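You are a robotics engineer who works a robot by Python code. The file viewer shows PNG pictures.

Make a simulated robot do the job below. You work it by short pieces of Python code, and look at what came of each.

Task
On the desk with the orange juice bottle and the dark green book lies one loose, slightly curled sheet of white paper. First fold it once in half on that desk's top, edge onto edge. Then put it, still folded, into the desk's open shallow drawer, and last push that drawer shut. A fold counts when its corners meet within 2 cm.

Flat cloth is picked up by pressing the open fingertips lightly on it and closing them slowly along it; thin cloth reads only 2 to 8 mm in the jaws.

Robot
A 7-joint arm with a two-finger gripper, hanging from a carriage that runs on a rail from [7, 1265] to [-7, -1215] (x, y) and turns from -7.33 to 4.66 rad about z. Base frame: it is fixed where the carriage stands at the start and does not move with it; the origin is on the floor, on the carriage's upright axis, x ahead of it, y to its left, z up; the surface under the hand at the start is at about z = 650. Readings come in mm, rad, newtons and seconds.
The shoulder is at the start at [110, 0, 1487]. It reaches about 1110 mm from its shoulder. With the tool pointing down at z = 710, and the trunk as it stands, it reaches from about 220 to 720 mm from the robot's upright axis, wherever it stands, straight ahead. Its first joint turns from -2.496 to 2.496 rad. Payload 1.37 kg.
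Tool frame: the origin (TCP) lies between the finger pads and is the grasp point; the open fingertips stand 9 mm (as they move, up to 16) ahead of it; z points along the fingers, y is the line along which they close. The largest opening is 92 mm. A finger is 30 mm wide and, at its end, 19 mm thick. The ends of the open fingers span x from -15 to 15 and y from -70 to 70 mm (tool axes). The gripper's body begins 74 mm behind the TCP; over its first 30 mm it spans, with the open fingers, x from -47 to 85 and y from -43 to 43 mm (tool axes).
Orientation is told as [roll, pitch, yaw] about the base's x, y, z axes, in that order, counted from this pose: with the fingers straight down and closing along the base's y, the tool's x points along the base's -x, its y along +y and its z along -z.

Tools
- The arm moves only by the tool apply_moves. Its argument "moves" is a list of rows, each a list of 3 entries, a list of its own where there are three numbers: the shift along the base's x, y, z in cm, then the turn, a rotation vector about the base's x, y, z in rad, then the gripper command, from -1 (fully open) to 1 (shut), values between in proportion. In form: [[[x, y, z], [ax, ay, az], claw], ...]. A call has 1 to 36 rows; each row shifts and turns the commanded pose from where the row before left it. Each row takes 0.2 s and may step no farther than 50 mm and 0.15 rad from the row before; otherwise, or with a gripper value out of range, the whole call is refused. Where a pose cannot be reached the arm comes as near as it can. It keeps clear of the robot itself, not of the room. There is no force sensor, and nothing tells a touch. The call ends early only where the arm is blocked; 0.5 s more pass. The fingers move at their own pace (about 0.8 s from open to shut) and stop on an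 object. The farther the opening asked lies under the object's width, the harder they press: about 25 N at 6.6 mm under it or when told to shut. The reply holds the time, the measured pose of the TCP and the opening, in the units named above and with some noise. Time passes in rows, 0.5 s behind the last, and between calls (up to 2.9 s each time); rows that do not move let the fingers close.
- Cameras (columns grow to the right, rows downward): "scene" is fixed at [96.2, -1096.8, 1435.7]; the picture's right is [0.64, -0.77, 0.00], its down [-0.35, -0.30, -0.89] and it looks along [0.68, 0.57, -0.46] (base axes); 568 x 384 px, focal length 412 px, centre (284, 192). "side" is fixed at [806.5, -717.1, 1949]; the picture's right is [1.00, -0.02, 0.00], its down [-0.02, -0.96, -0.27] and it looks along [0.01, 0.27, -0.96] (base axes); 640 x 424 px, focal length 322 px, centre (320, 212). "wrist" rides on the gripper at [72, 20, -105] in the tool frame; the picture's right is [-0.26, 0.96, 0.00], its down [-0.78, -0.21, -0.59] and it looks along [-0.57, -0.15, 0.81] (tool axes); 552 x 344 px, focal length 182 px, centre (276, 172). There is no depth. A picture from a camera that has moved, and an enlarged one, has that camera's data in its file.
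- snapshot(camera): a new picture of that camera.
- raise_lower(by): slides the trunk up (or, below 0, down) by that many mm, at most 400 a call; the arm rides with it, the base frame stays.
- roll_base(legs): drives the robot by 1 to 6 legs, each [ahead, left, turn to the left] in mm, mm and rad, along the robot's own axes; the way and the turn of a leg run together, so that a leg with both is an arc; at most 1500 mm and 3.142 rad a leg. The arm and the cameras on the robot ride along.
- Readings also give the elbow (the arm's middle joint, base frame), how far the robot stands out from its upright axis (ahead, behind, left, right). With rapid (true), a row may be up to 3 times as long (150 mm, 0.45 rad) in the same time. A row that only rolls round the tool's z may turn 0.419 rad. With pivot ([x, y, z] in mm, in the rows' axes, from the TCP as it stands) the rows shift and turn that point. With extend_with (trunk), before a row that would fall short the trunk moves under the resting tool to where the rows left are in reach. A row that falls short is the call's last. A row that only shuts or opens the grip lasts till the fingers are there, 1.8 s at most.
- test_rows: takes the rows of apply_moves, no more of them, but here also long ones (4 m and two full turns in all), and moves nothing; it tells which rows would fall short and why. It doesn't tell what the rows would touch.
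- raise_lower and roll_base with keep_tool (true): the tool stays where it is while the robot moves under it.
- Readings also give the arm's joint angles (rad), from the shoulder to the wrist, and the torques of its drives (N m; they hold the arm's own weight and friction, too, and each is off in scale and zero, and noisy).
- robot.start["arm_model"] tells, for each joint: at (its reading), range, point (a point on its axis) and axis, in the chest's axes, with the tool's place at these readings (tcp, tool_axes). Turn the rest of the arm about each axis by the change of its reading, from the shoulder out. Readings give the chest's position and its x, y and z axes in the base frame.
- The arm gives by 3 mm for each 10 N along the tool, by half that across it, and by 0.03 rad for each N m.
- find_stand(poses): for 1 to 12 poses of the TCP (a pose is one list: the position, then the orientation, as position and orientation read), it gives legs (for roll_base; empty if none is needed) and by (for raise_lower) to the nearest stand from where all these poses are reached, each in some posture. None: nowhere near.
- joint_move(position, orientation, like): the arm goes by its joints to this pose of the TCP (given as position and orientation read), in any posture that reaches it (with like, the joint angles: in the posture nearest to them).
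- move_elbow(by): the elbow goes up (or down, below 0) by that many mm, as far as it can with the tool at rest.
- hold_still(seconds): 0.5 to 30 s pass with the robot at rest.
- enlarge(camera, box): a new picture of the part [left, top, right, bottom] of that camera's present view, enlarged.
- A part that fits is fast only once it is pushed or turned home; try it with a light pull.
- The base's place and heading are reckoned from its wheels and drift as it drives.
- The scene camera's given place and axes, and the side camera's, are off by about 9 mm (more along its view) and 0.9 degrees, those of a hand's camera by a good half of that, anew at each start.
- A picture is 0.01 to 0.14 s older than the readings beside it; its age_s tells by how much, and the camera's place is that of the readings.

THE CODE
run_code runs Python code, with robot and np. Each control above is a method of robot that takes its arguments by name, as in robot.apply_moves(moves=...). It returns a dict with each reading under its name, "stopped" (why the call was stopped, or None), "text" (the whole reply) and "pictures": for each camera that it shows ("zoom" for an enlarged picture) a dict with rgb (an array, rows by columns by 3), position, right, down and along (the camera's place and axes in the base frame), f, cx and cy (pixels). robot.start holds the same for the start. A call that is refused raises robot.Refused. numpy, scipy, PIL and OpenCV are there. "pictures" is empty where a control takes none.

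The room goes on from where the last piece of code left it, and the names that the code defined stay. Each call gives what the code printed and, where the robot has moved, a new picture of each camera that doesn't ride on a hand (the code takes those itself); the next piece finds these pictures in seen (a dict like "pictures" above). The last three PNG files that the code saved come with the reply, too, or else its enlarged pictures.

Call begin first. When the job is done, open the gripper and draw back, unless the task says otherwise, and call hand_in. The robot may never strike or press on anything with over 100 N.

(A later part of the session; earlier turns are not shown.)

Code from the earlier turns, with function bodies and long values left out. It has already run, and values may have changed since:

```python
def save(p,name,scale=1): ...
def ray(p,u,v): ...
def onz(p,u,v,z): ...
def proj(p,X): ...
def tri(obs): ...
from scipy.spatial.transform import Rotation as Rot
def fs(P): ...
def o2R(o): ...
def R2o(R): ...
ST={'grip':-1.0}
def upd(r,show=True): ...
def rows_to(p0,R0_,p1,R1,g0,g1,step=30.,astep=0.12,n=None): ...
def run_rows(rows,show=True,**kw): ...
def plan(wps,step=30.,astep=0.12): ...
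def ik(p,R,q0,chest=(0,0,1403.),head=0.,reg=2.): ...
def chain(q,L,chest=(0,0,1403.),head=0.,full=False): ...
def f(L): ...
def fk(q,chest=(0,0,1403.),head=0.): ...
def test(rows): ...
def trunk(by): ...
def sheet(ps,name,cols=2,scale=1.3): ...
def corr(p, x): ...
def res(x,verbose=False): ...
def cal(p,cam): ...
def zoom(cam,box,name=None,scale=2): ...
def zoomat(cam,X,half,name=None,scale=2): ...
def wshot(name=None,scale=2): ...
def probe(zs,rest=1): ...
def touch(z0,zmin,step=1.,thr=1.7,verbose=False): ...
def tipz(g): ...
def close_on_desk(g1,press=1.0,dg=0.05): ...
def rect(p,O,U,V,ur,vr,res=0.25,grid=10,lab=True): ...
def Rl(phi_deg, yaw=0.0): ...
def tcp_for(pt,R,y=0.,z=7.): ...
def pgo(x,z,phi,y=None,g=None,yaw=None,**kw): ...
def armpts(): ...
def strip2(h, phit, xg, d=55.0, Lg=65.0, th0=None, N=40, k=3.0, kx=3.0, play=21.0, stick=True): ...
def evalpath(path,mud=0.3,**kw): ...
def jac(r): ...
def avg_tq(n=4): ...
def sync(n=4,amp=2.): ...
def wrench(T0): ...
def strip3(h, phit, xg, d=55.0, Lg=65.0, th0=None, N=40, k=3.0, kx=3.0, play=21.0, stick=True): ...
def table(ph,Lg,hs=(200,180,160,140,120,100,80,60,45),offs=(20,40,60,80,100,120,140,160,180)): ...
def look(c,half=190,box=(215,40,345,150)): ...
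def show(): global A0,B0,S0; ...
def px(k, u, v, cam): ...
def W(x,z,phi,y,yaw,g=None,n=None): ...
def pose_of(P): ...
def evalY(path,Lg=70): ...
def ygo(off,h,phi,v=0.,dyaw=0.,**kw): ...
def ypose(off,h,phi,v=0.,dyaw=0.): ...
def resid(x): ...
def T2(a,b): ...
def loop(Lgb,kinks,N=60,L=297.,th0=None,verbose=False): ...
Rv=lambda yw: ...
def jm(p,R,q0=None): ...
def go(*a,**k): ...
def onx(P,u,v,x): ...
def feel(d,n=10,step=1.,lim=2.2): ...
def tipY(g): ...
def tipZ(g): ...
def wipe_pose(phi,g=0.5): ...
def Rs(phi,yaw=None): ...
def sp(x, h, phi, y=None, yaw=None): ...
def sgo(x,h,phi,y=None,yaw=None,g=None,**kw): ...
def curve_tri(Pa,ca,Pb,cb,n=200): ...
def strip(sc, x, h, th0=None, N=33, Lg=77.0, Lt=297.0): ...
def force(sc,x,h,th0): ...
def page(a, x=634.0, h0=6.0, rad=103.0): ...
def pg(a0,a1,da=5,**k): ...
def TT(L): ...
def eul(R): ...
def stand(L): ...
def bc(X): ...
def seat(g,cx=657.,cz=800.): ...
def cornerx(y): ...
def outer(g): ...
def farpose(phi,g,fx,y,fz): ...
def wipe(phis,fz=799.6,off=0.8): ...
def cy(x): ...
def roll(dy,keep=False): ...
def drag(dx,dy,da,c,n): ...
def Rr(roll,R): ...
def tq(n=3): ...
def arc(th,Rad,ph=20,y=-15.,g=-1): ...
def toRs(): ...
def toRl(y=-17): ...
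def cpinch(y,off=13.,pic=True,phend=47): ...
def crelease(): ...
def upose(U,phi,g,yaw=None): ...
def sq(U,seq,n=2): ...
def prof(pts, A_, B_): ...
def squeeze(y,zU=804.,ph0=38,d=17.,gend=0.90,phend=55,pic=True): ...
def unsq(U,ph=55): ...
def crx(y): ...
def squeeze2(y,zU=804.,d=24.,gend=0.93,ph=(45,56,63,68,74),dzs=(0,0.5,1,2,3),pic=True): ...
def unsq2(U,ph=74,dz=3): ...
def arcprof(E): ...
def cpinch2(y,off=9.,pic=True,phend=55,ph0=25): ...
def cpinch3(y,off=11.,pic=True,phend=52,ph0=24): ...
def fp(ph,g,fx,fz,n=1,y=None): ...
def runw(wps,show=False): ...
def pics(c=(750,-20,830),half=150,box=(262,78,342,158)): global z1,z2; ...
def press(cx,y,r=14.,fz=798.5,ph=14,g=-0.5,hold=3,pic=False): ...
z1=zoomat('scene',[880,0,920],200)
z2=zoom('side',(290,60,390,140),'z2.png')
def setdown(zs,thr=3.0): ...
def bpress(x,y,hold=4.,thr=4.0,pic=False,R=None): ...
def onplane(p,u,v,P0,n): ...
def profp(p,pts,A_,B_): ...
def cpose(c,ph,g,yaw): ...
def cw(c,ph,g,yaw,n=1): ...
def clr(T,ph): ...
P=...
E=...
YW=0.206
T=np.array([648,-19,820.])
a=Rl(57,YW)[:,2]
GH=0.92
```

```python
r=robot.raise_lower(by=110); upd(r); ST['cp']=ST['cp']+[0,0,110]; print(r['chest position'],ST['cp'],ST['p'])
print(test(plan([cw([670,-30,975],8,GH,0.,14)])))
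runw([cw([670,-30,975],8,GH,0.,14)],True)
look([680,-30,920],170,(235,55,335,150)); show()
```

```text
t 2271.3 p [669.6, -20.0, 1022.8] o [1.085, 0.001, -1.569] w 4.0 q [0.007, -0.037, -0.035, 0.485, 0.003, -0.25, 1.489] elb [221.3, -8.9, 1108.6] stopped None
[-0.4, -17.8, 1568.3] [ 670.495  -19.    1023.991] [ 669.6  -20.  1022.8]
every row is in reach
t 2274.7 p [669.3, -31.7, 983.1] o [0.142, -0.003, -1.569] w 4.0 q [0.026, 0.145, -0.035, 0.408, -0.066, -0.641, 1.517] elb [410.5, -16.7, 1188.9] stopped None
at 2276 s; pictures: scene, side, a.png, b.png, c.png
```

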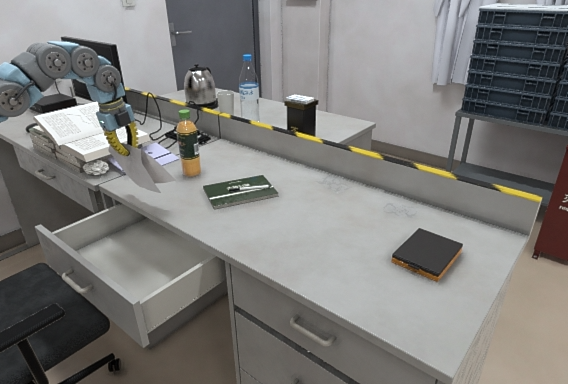

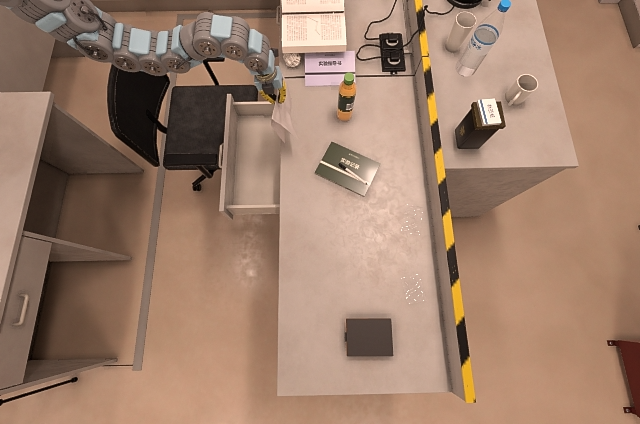

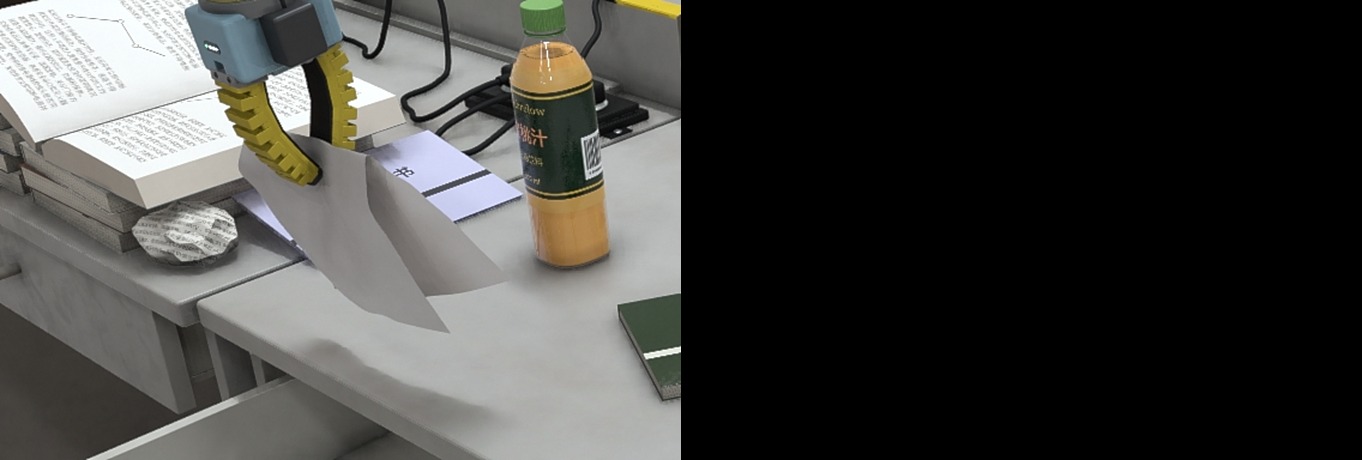

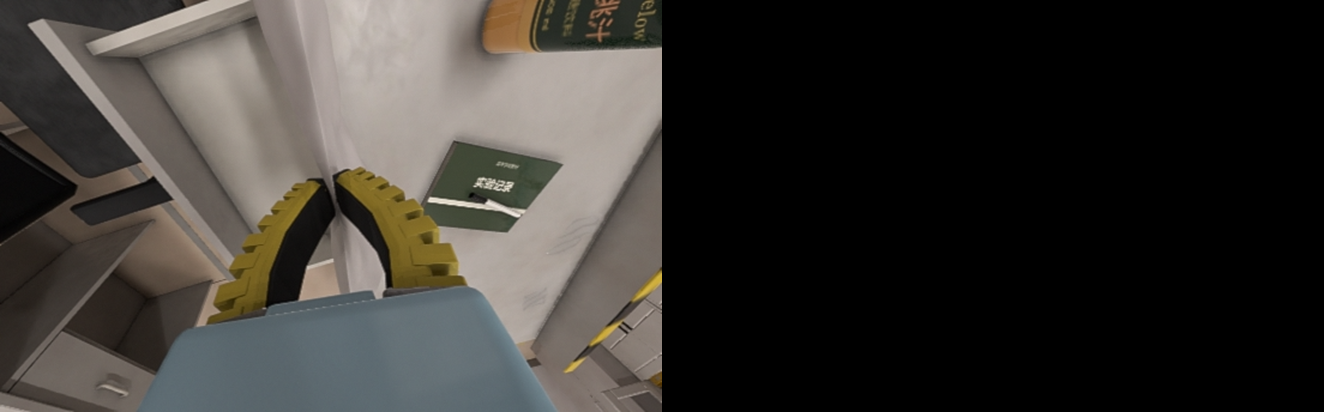

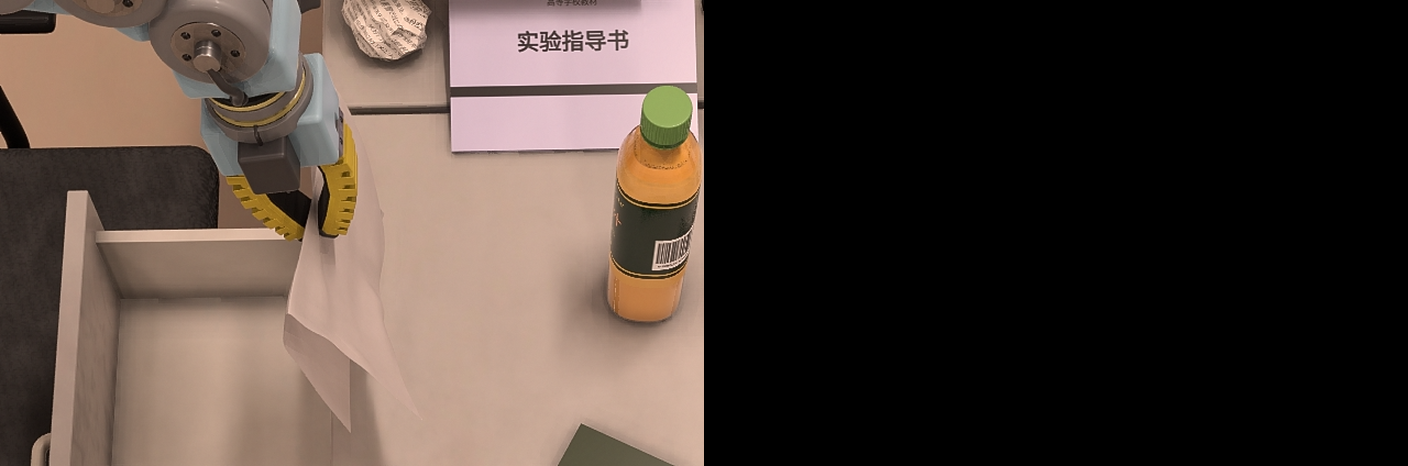

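```python
print(ST['r']["joints allow a turn about the tool's z of"])
RZ=lambda a: Rot.from_euler('z',a).as_matrix()
R_=ST['cR'].copy(); p_=ST['cp'].copy()
runw([(p_,R_@RZ(-np.pi/2),GH,18)],True)
look([680,-30,920],170,(235,55,335,150))
runw([(p_,R_@RZ(-np.pi),GH,18)],True)
look([680,-30,920],170,(235,55,335,150)); show()
```

```text
[1.745, -4.887]
t 2279.8 p [668.9, -30.7, 984.4] o [-0.003, -0.145, -0.004] w 4.0 q [-0.166, 0.145, 0.18, 0.4, 0.339, -0.628, 0.145] elb [409.0, -63.2, 1200.9] stopped None
t 2284.4 p [668.8, -30.2, 984.7] o [-0.139, 0.0, 1.568] w 4.0 q [-0.354, 0.136, 0.358, 0.37, 0.653, -0.592, -1.312] elb [412.5, -88.2, 1220.9] stopped None
at 2285 s; pictures: scene, side, a.png, b.png, c.png
```

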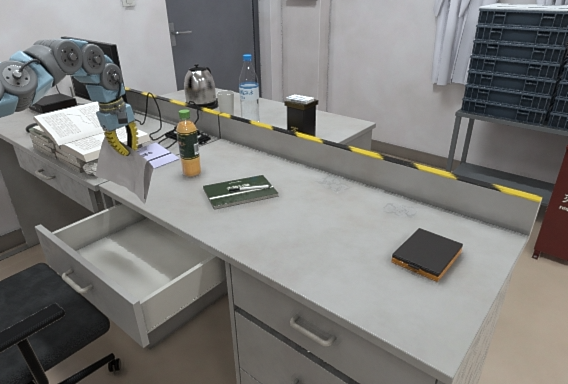

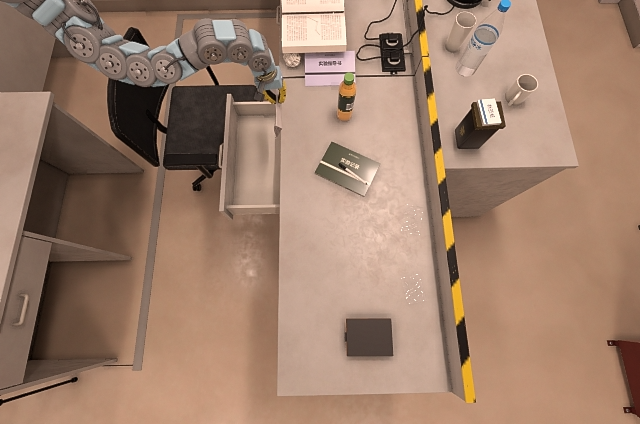

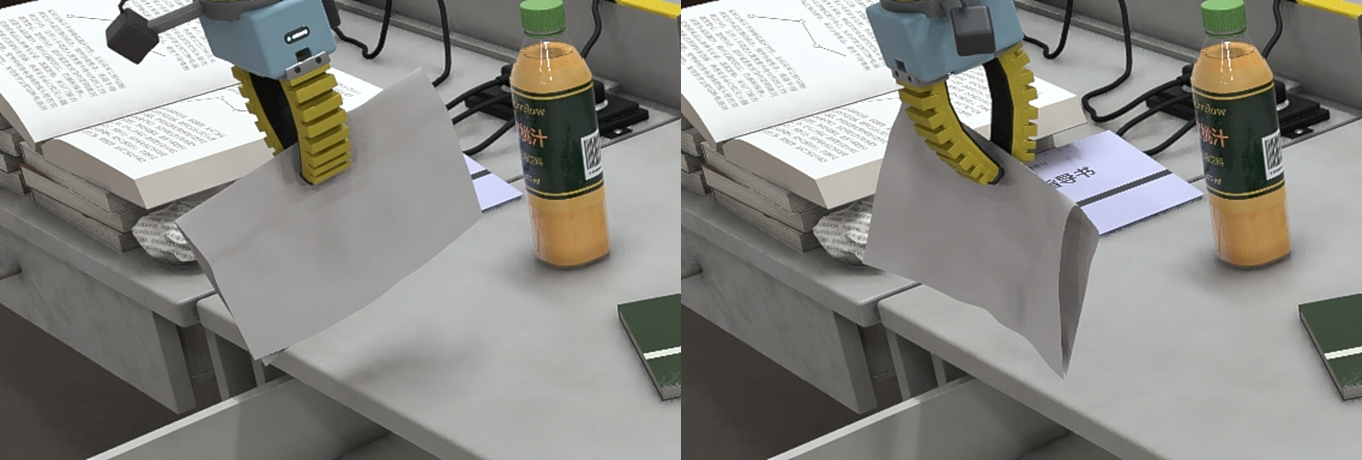

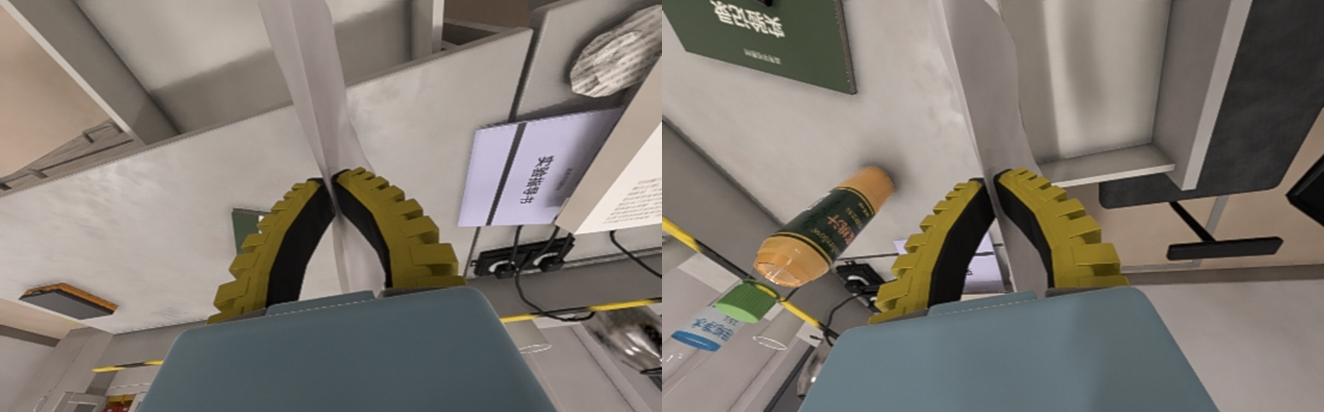

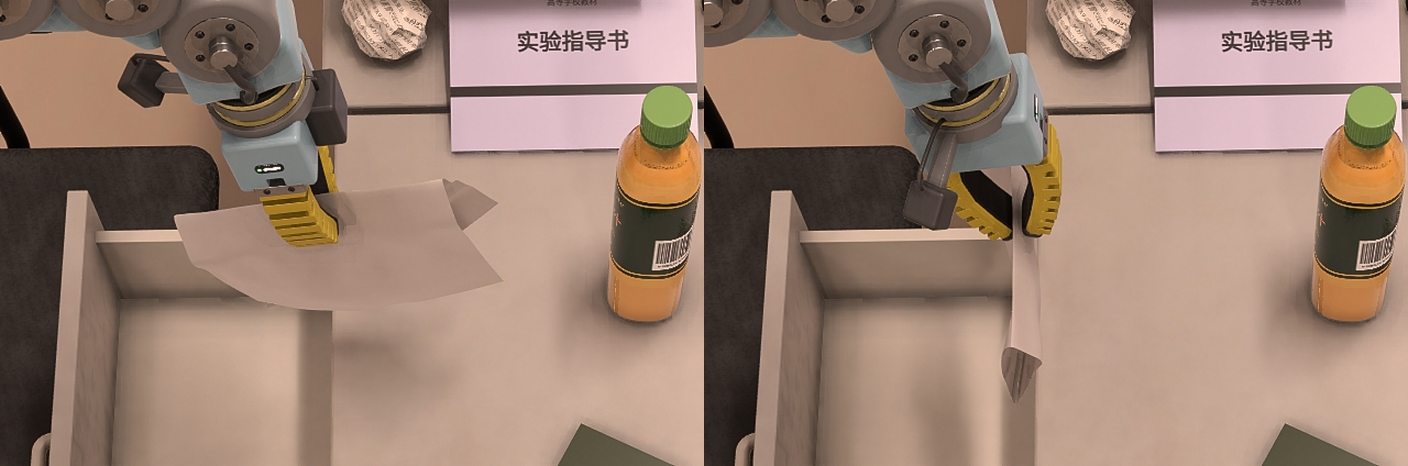

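```python
def flip(w): return (w[0],w[1]@RZ(-np.pi),*w[2:])
runw([flip(cw([700,-30,1040],80,GH,0.,16))],True)
r=robot.raise_lower(by=-105); upd(r); ST['cp']=ST['cp']+[0,0,-105]; print(r['chest position'],ST['cp'],ST['p'])
look([740,-30,880],160,(245,70,345,155))
runw([flip(cw([700,-25,890],80,GH,0.,5)),flip(cw([675,-20,850],78,GH,0.,6))],True)
look([740,-30,860],160,(245,70,345,155)); show()
```

```text
t 2288.4 p [690.6, -30.8, 1041.5] o [-1.394, -0.002, 1.57] w 4.0 q [-0.148, -0.033, 0.113, 0.417, -0.473, -0.075, -0.857] elb [217.0, -58.6, 1091.5] stopped None
t 2290.5 p [690.8, -31.5, 937.1] o [-1.394, -0.002, 1.57] w 4.0 q [-0.152, -0.033, 0.119, 0.417, -0.469, -0.077, -0.85] elb [217.2, -61.0, 985.1] stopped None
[-0.2, -17.9, 1464.3] [691.629 -30.    936.476] [690.8 -31.5 937.1]
t 2293.5 p [665.7, -21.5, 852.5] o [-1.362, -0.004, 1.575] w 4.0 q [0.019, -0.028, -0.016, 0.347, -0.646, 0.023, -0.965] elb [201.2, -17.3, 961.5] stopped None
at 2293 s; pictures: scene, side, a.png, b.png, c.png
```

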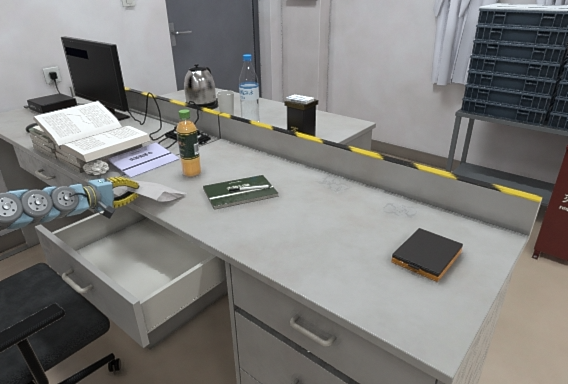

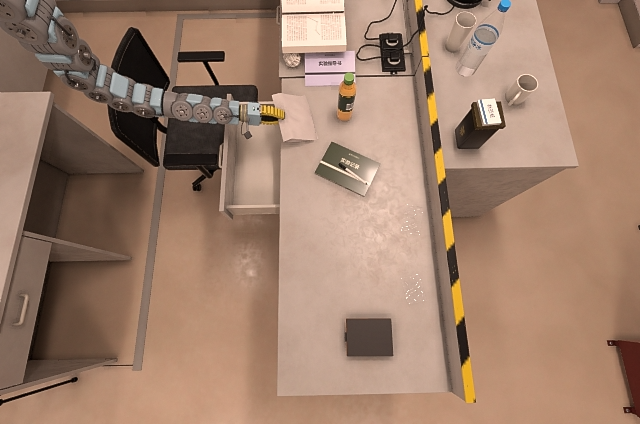

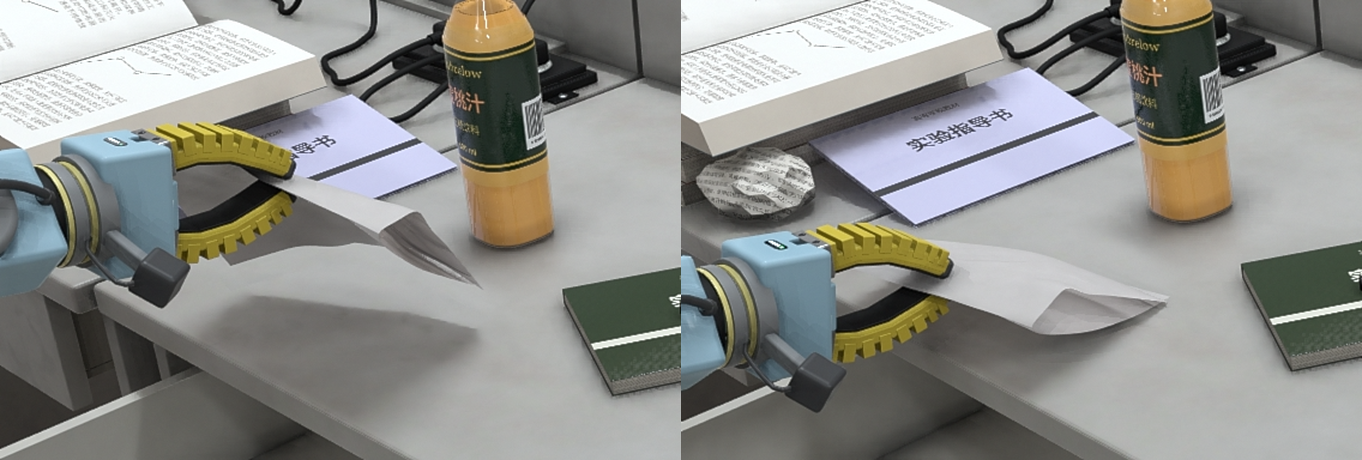

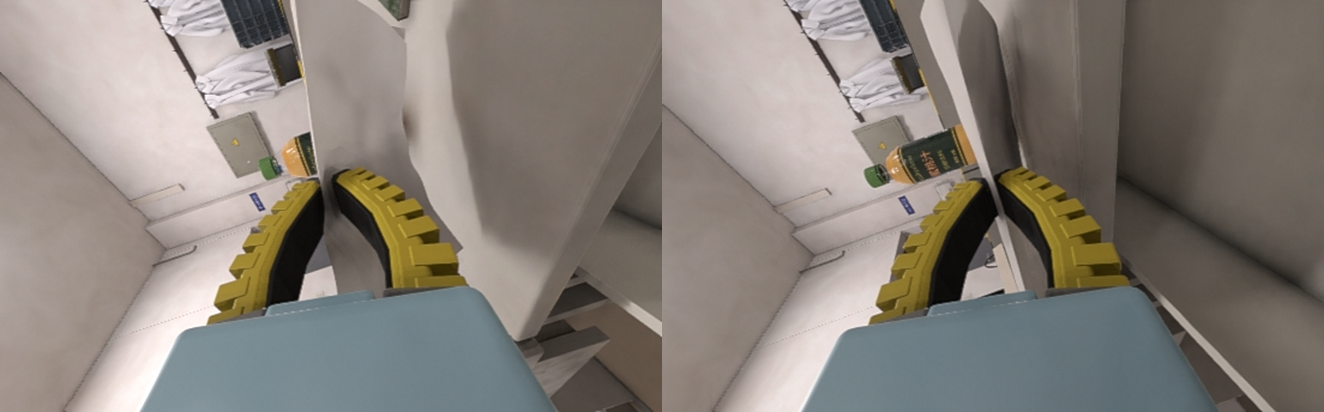

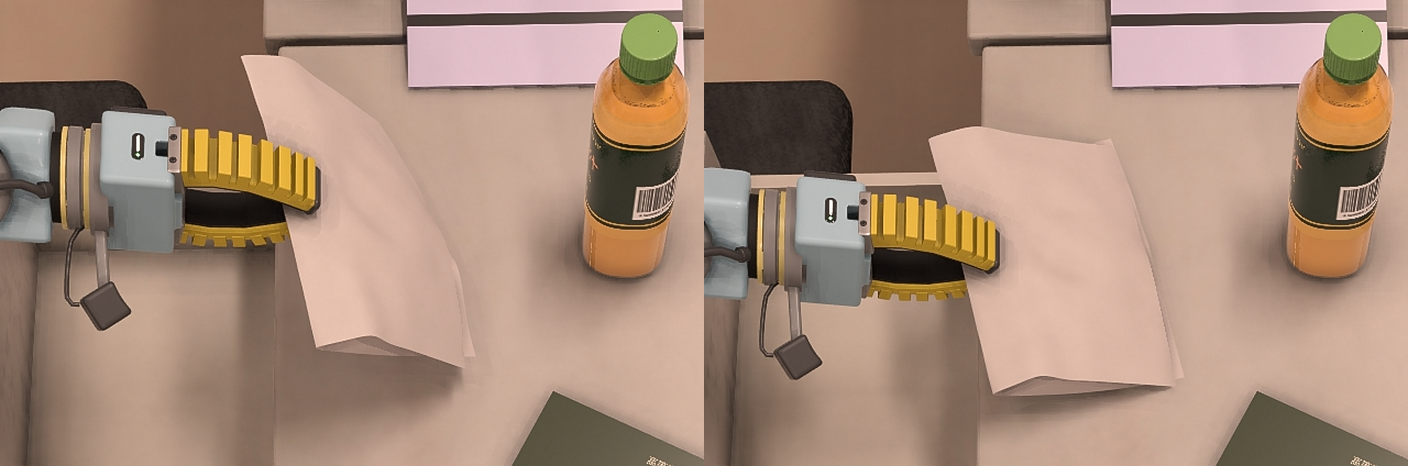

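```python
YW=-0.2
runw([flip(cw([700,-18,850],72,GH,-0.1,5)),flip(cw([722,-15,824],62,GH,YW,7))],True)
look([760,-20,830],140,(262,78,342,158))
runw([flip(cw([722,-15,826],60,0.7,YW,2)),flip(cw([722,-15,829],57,0.4,YW,2)),flip(cw([700,-11,830],55,0.3,YW,3)),flip(cw([670,-5,850],55,0.3,YW,4)),flip(cw([610,0,900],55,0.3,0.,5))],True)
robot.hold_still(seconds=2)
look([760,-20,830],140,(262,78,342,158)); show()
pics((770,-15,820),120,(272,85,337,150))
```

```text
t 2296.3 p [712.9, -14.3, 827.8] o [-1.084, -0.003, 1.371] w 4.0 q [-0.009, 0.03, -0.099, 0.337, -0.712, -0.138, -0.984] elb [270.8, 28.2, 987.2] stopped None
t 2299.9 p [599.4, -1.4, 908.8] o [-0.957, -0.004, 1.572] w 33.2 q [-0.141, -0.093, 0.08, 0.545, -0.045, -0.319, -1.321] elb [175.5, -42.8, 1007.7] stopped None
at 2302 s; pictures: scene, side, c.png, z1.png, z2.png
```

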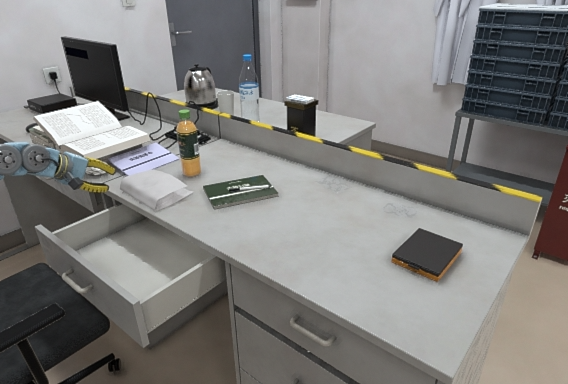

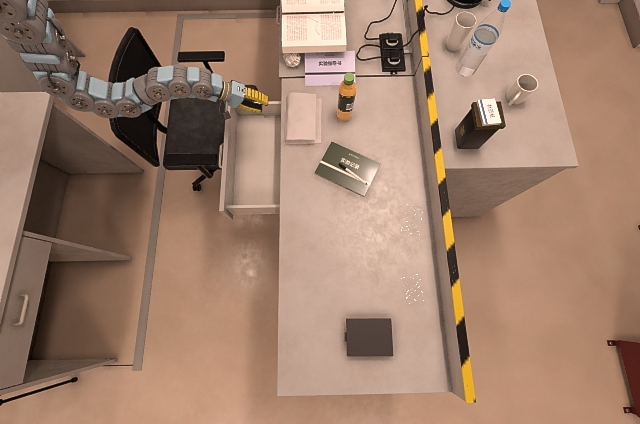

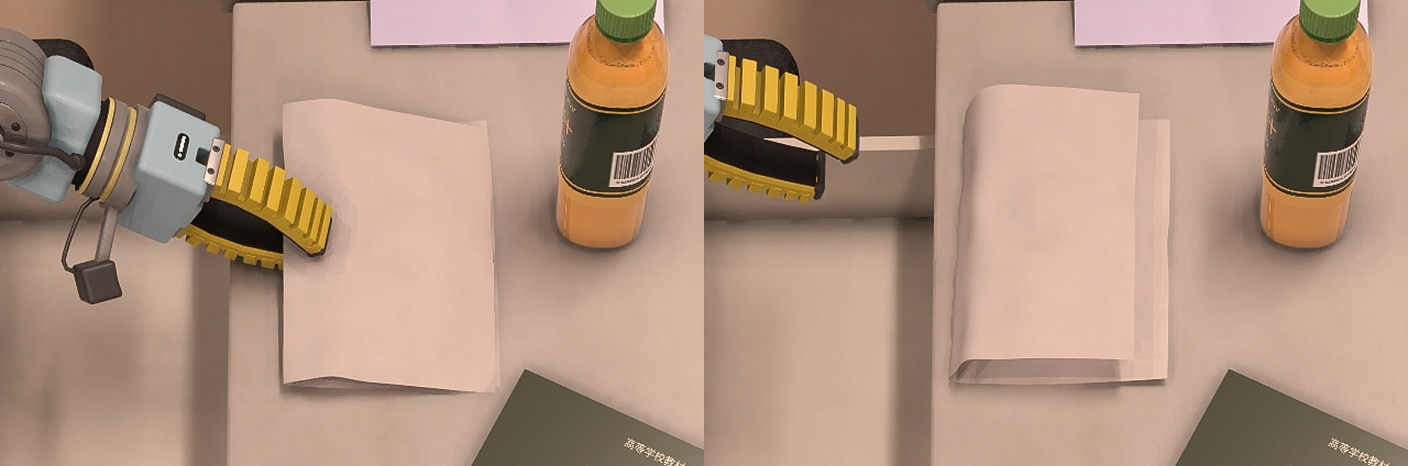

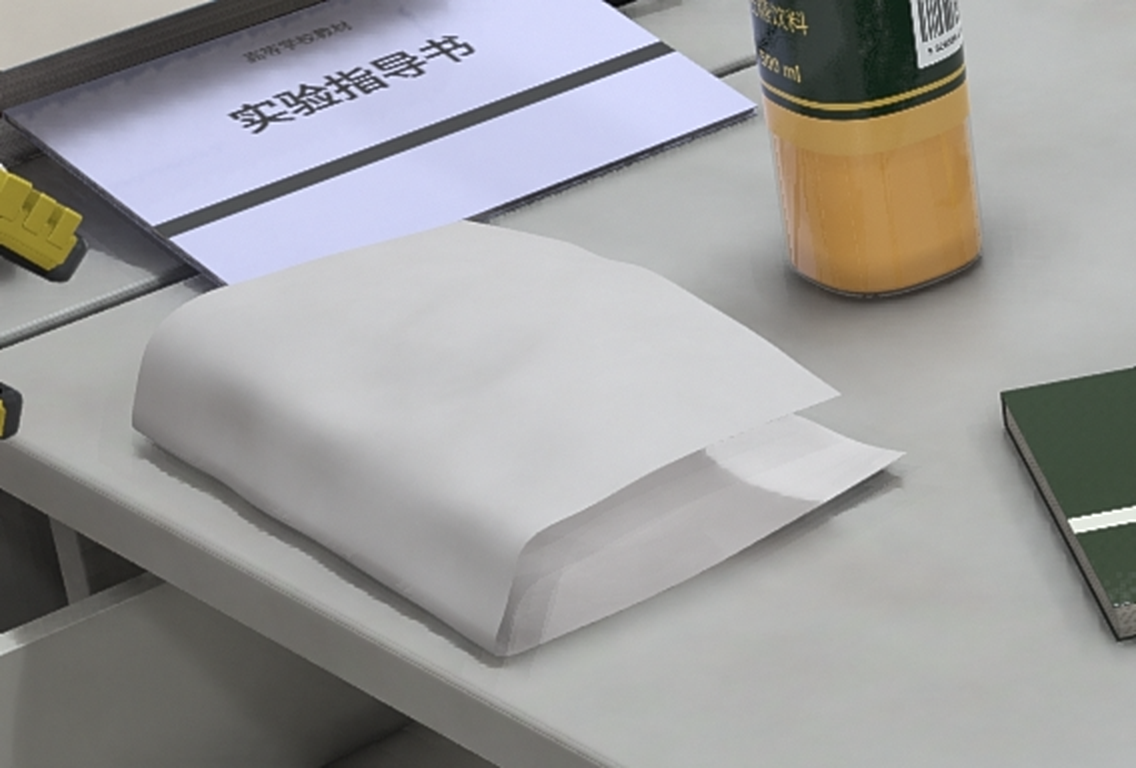

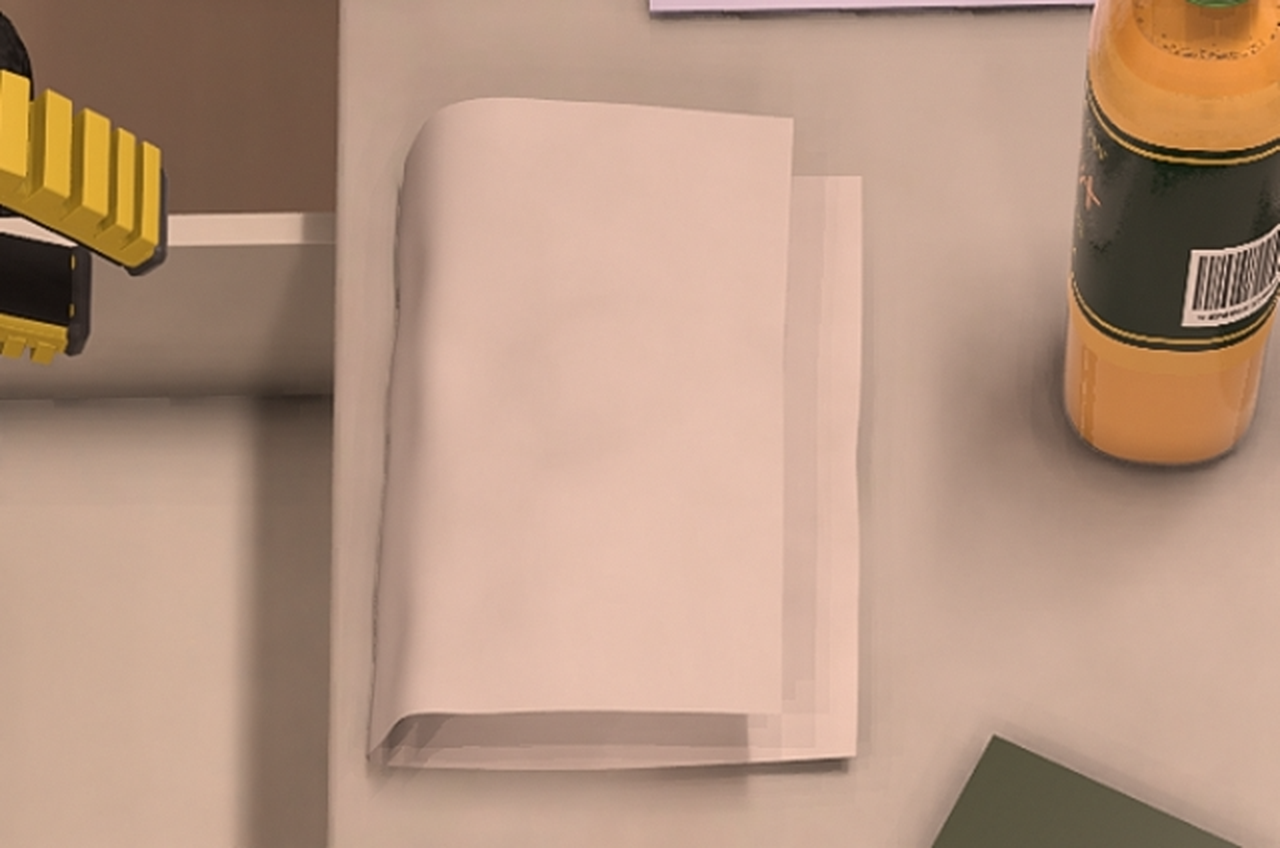

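```python
P=TT([((840,395),(779,713)),((906,453),(855,756)),((465,220),(793,118)),((497,652),(370,757)),((133,428),(398,205)),((524,543),(402,716))])
print(onz(z2,862/2,177/2,802).round(1))
Y=-18.; DY=-0.04
runw([flip(fp(28,-0.6,693,875,None))])
runw([flip(fp(28,-0.6,693,845,3)),flip(fp(28,-0.6,695,820,5)),flip(fp(28,-0.6,697,803.2,4))],True)
look([720,-15,830],130,(255,80,335,155))
runw([flip(fp(34,-0.35,680,803.2,4)),flip(fp(42,-0.05,669,803.2,3)),flip(fp(48,0.15,666,803.2,2))],True)
look([700,-15,830],130,(245,80,325,155)); show()
```

```text
[[ 797.4 -116.5  837.     0.2]
 [ 819.7 -115.5  807.5    0. ]
 [ 806.1   87.7  834.2    0.8]
 [ 673.3 -109.4  802.1    0.8]
 [ 679.3   80.6  809.7    6.6]
 [ 686.1 -112.6  833.3    0.4]]
[827.2  89.1 802. ]
t 2305.8 p [651.0, -19.8, 796.0] o [-0.493, -0.003, 1.534] w 73.5 q [-0.141, 0.044, 0.096, 0.408, 0.115, -0.428, -1.398] elb [306.2, -40.8, 1017.3] stopped None
t 2308.2 p [638.2, -19.4, 796.2] o [-0.837, -0.001, 1.532] w 40.0 q [-0.143, -0.023, 0.068, 0.414, -0.042, -0.253, -1.326] elb [228.2, -35.4, 984.6] stopped None
at 2308 s; pictures: scene, side, a.png, b.png, c.png
```

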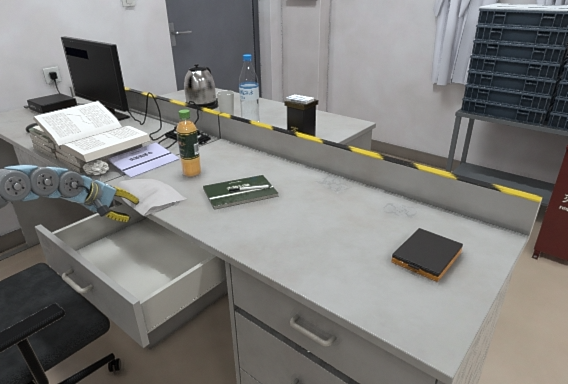

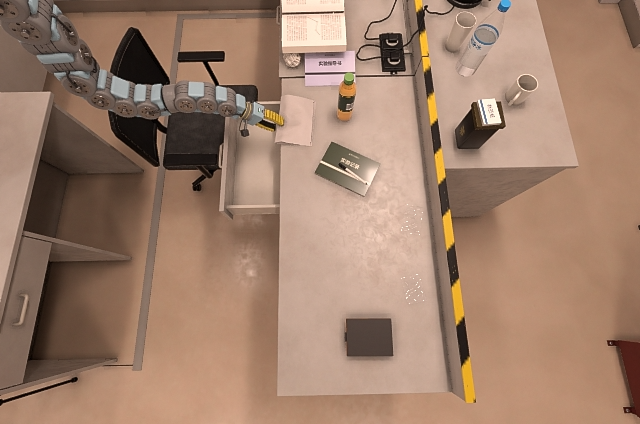

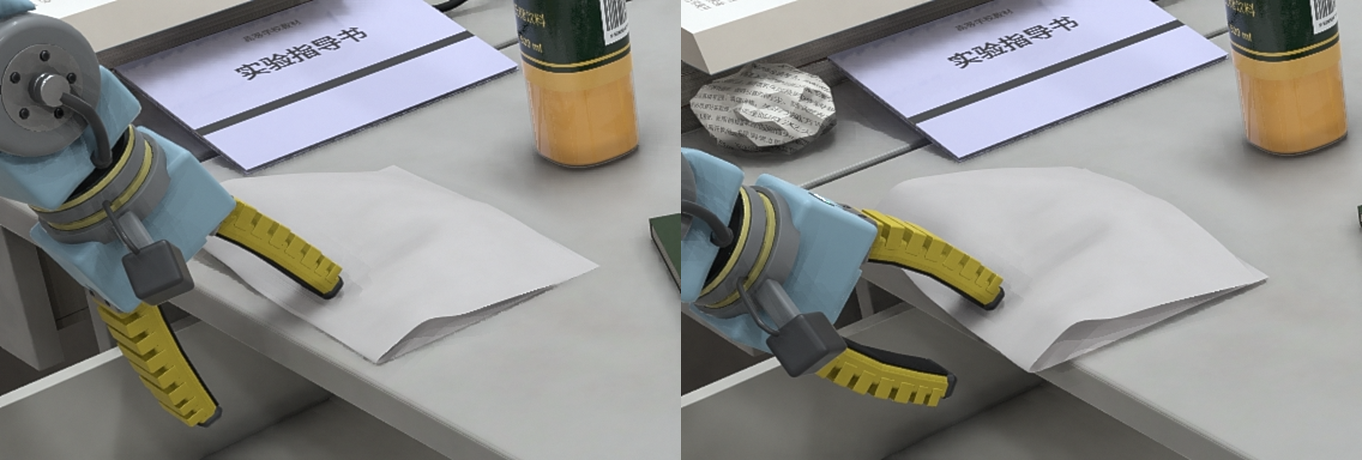

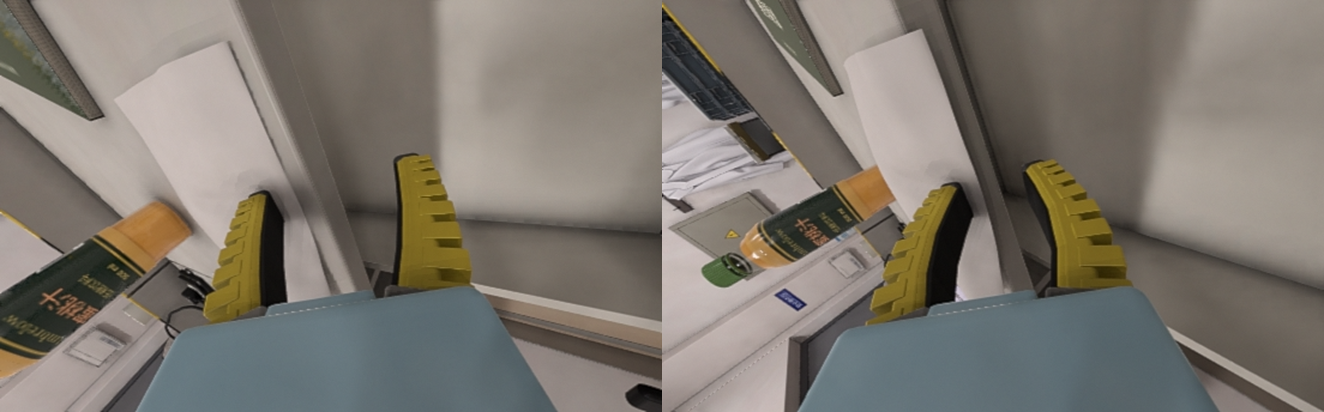

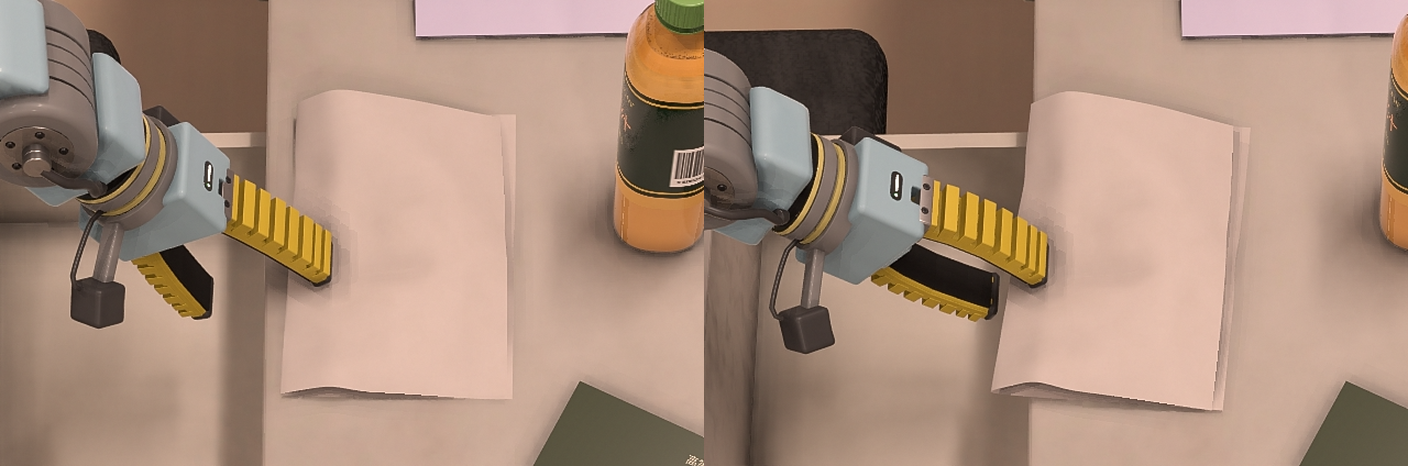

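```python
import inspect
pics((730,-10,820),140,(252,75,347,160))
w=wshot('w.png')
```

```text
at 2308 s; pictures: z1.png, z2.png, w.png
```

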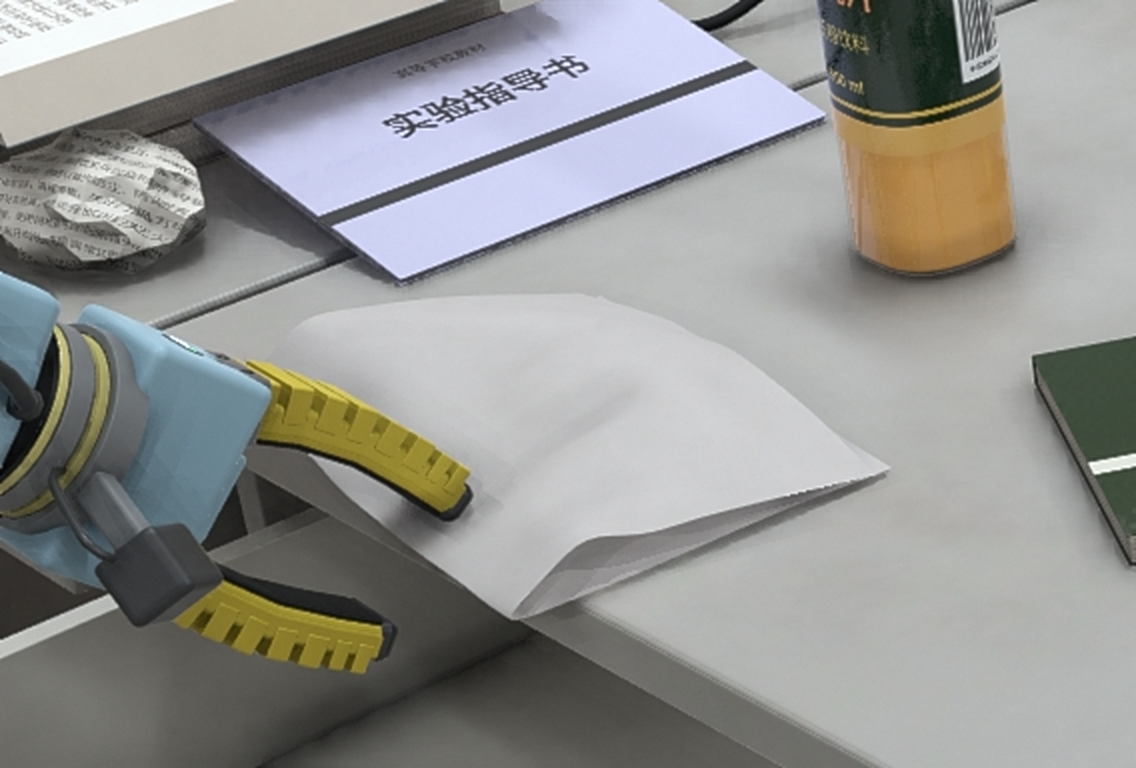

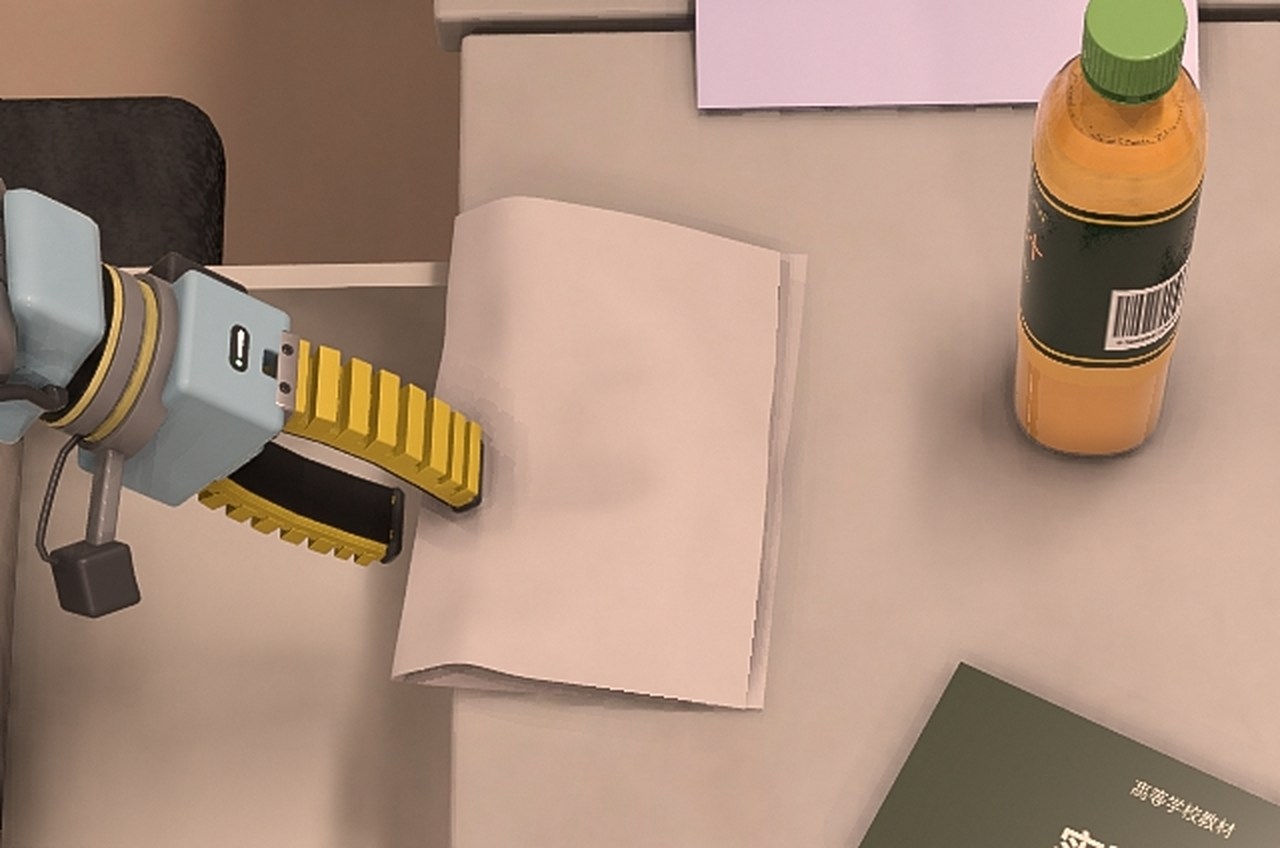

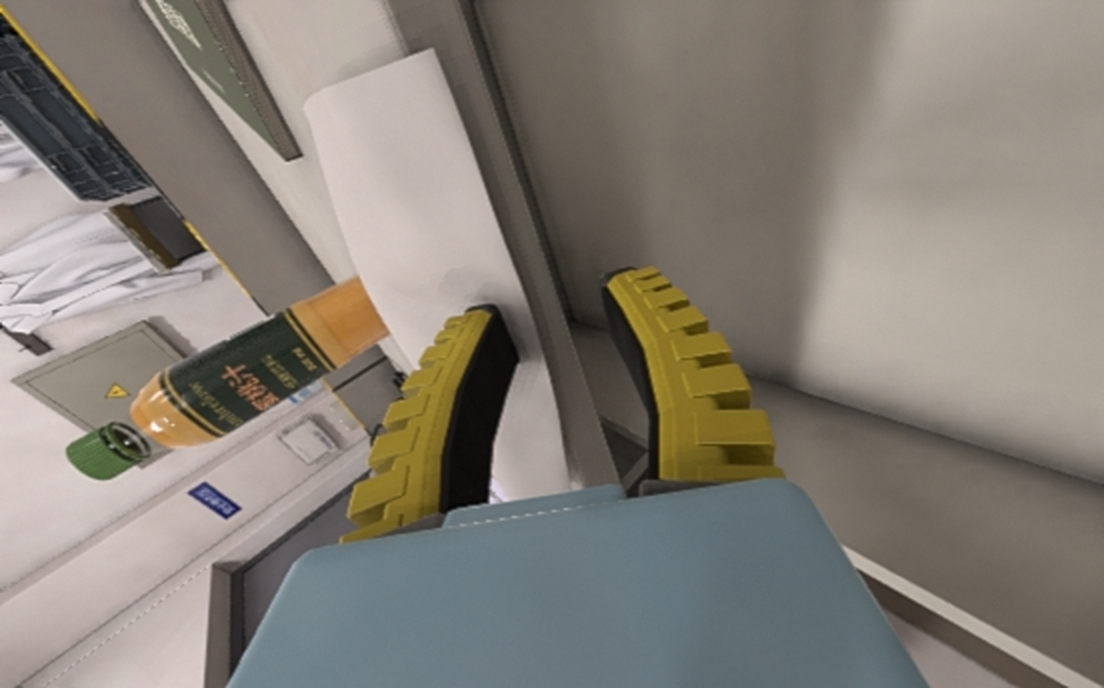

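```python
t0=np.array(ST['r']['joint torques'])
runw([flip(fp(53,0.3,664,803)),flip(fp(60,0.5,662,803.5)),flip(fp(66,0.7,660,805,2))],show=True)
print((np.array(ST['r']['joint torques'])-t0).round(2))
look((700,-15,815),110,(245,85,330,155)); show()
```

```text
t 2309.4 p [646.8, -19.0, 802.5] o [-1.151, 0.001, 1.531] w 15.0 q [-0.03, -0.031, -0.017, 0.354, -0.298, -0.061, -1.292] elb [198.0, -11.2, 966.8] stopped None
[-0.97 -2.38 -1.54 -1.14  0.19  0.48 -0.01]
at 2310 s; pictures: scene, side, a.png, b.png, c.png
```

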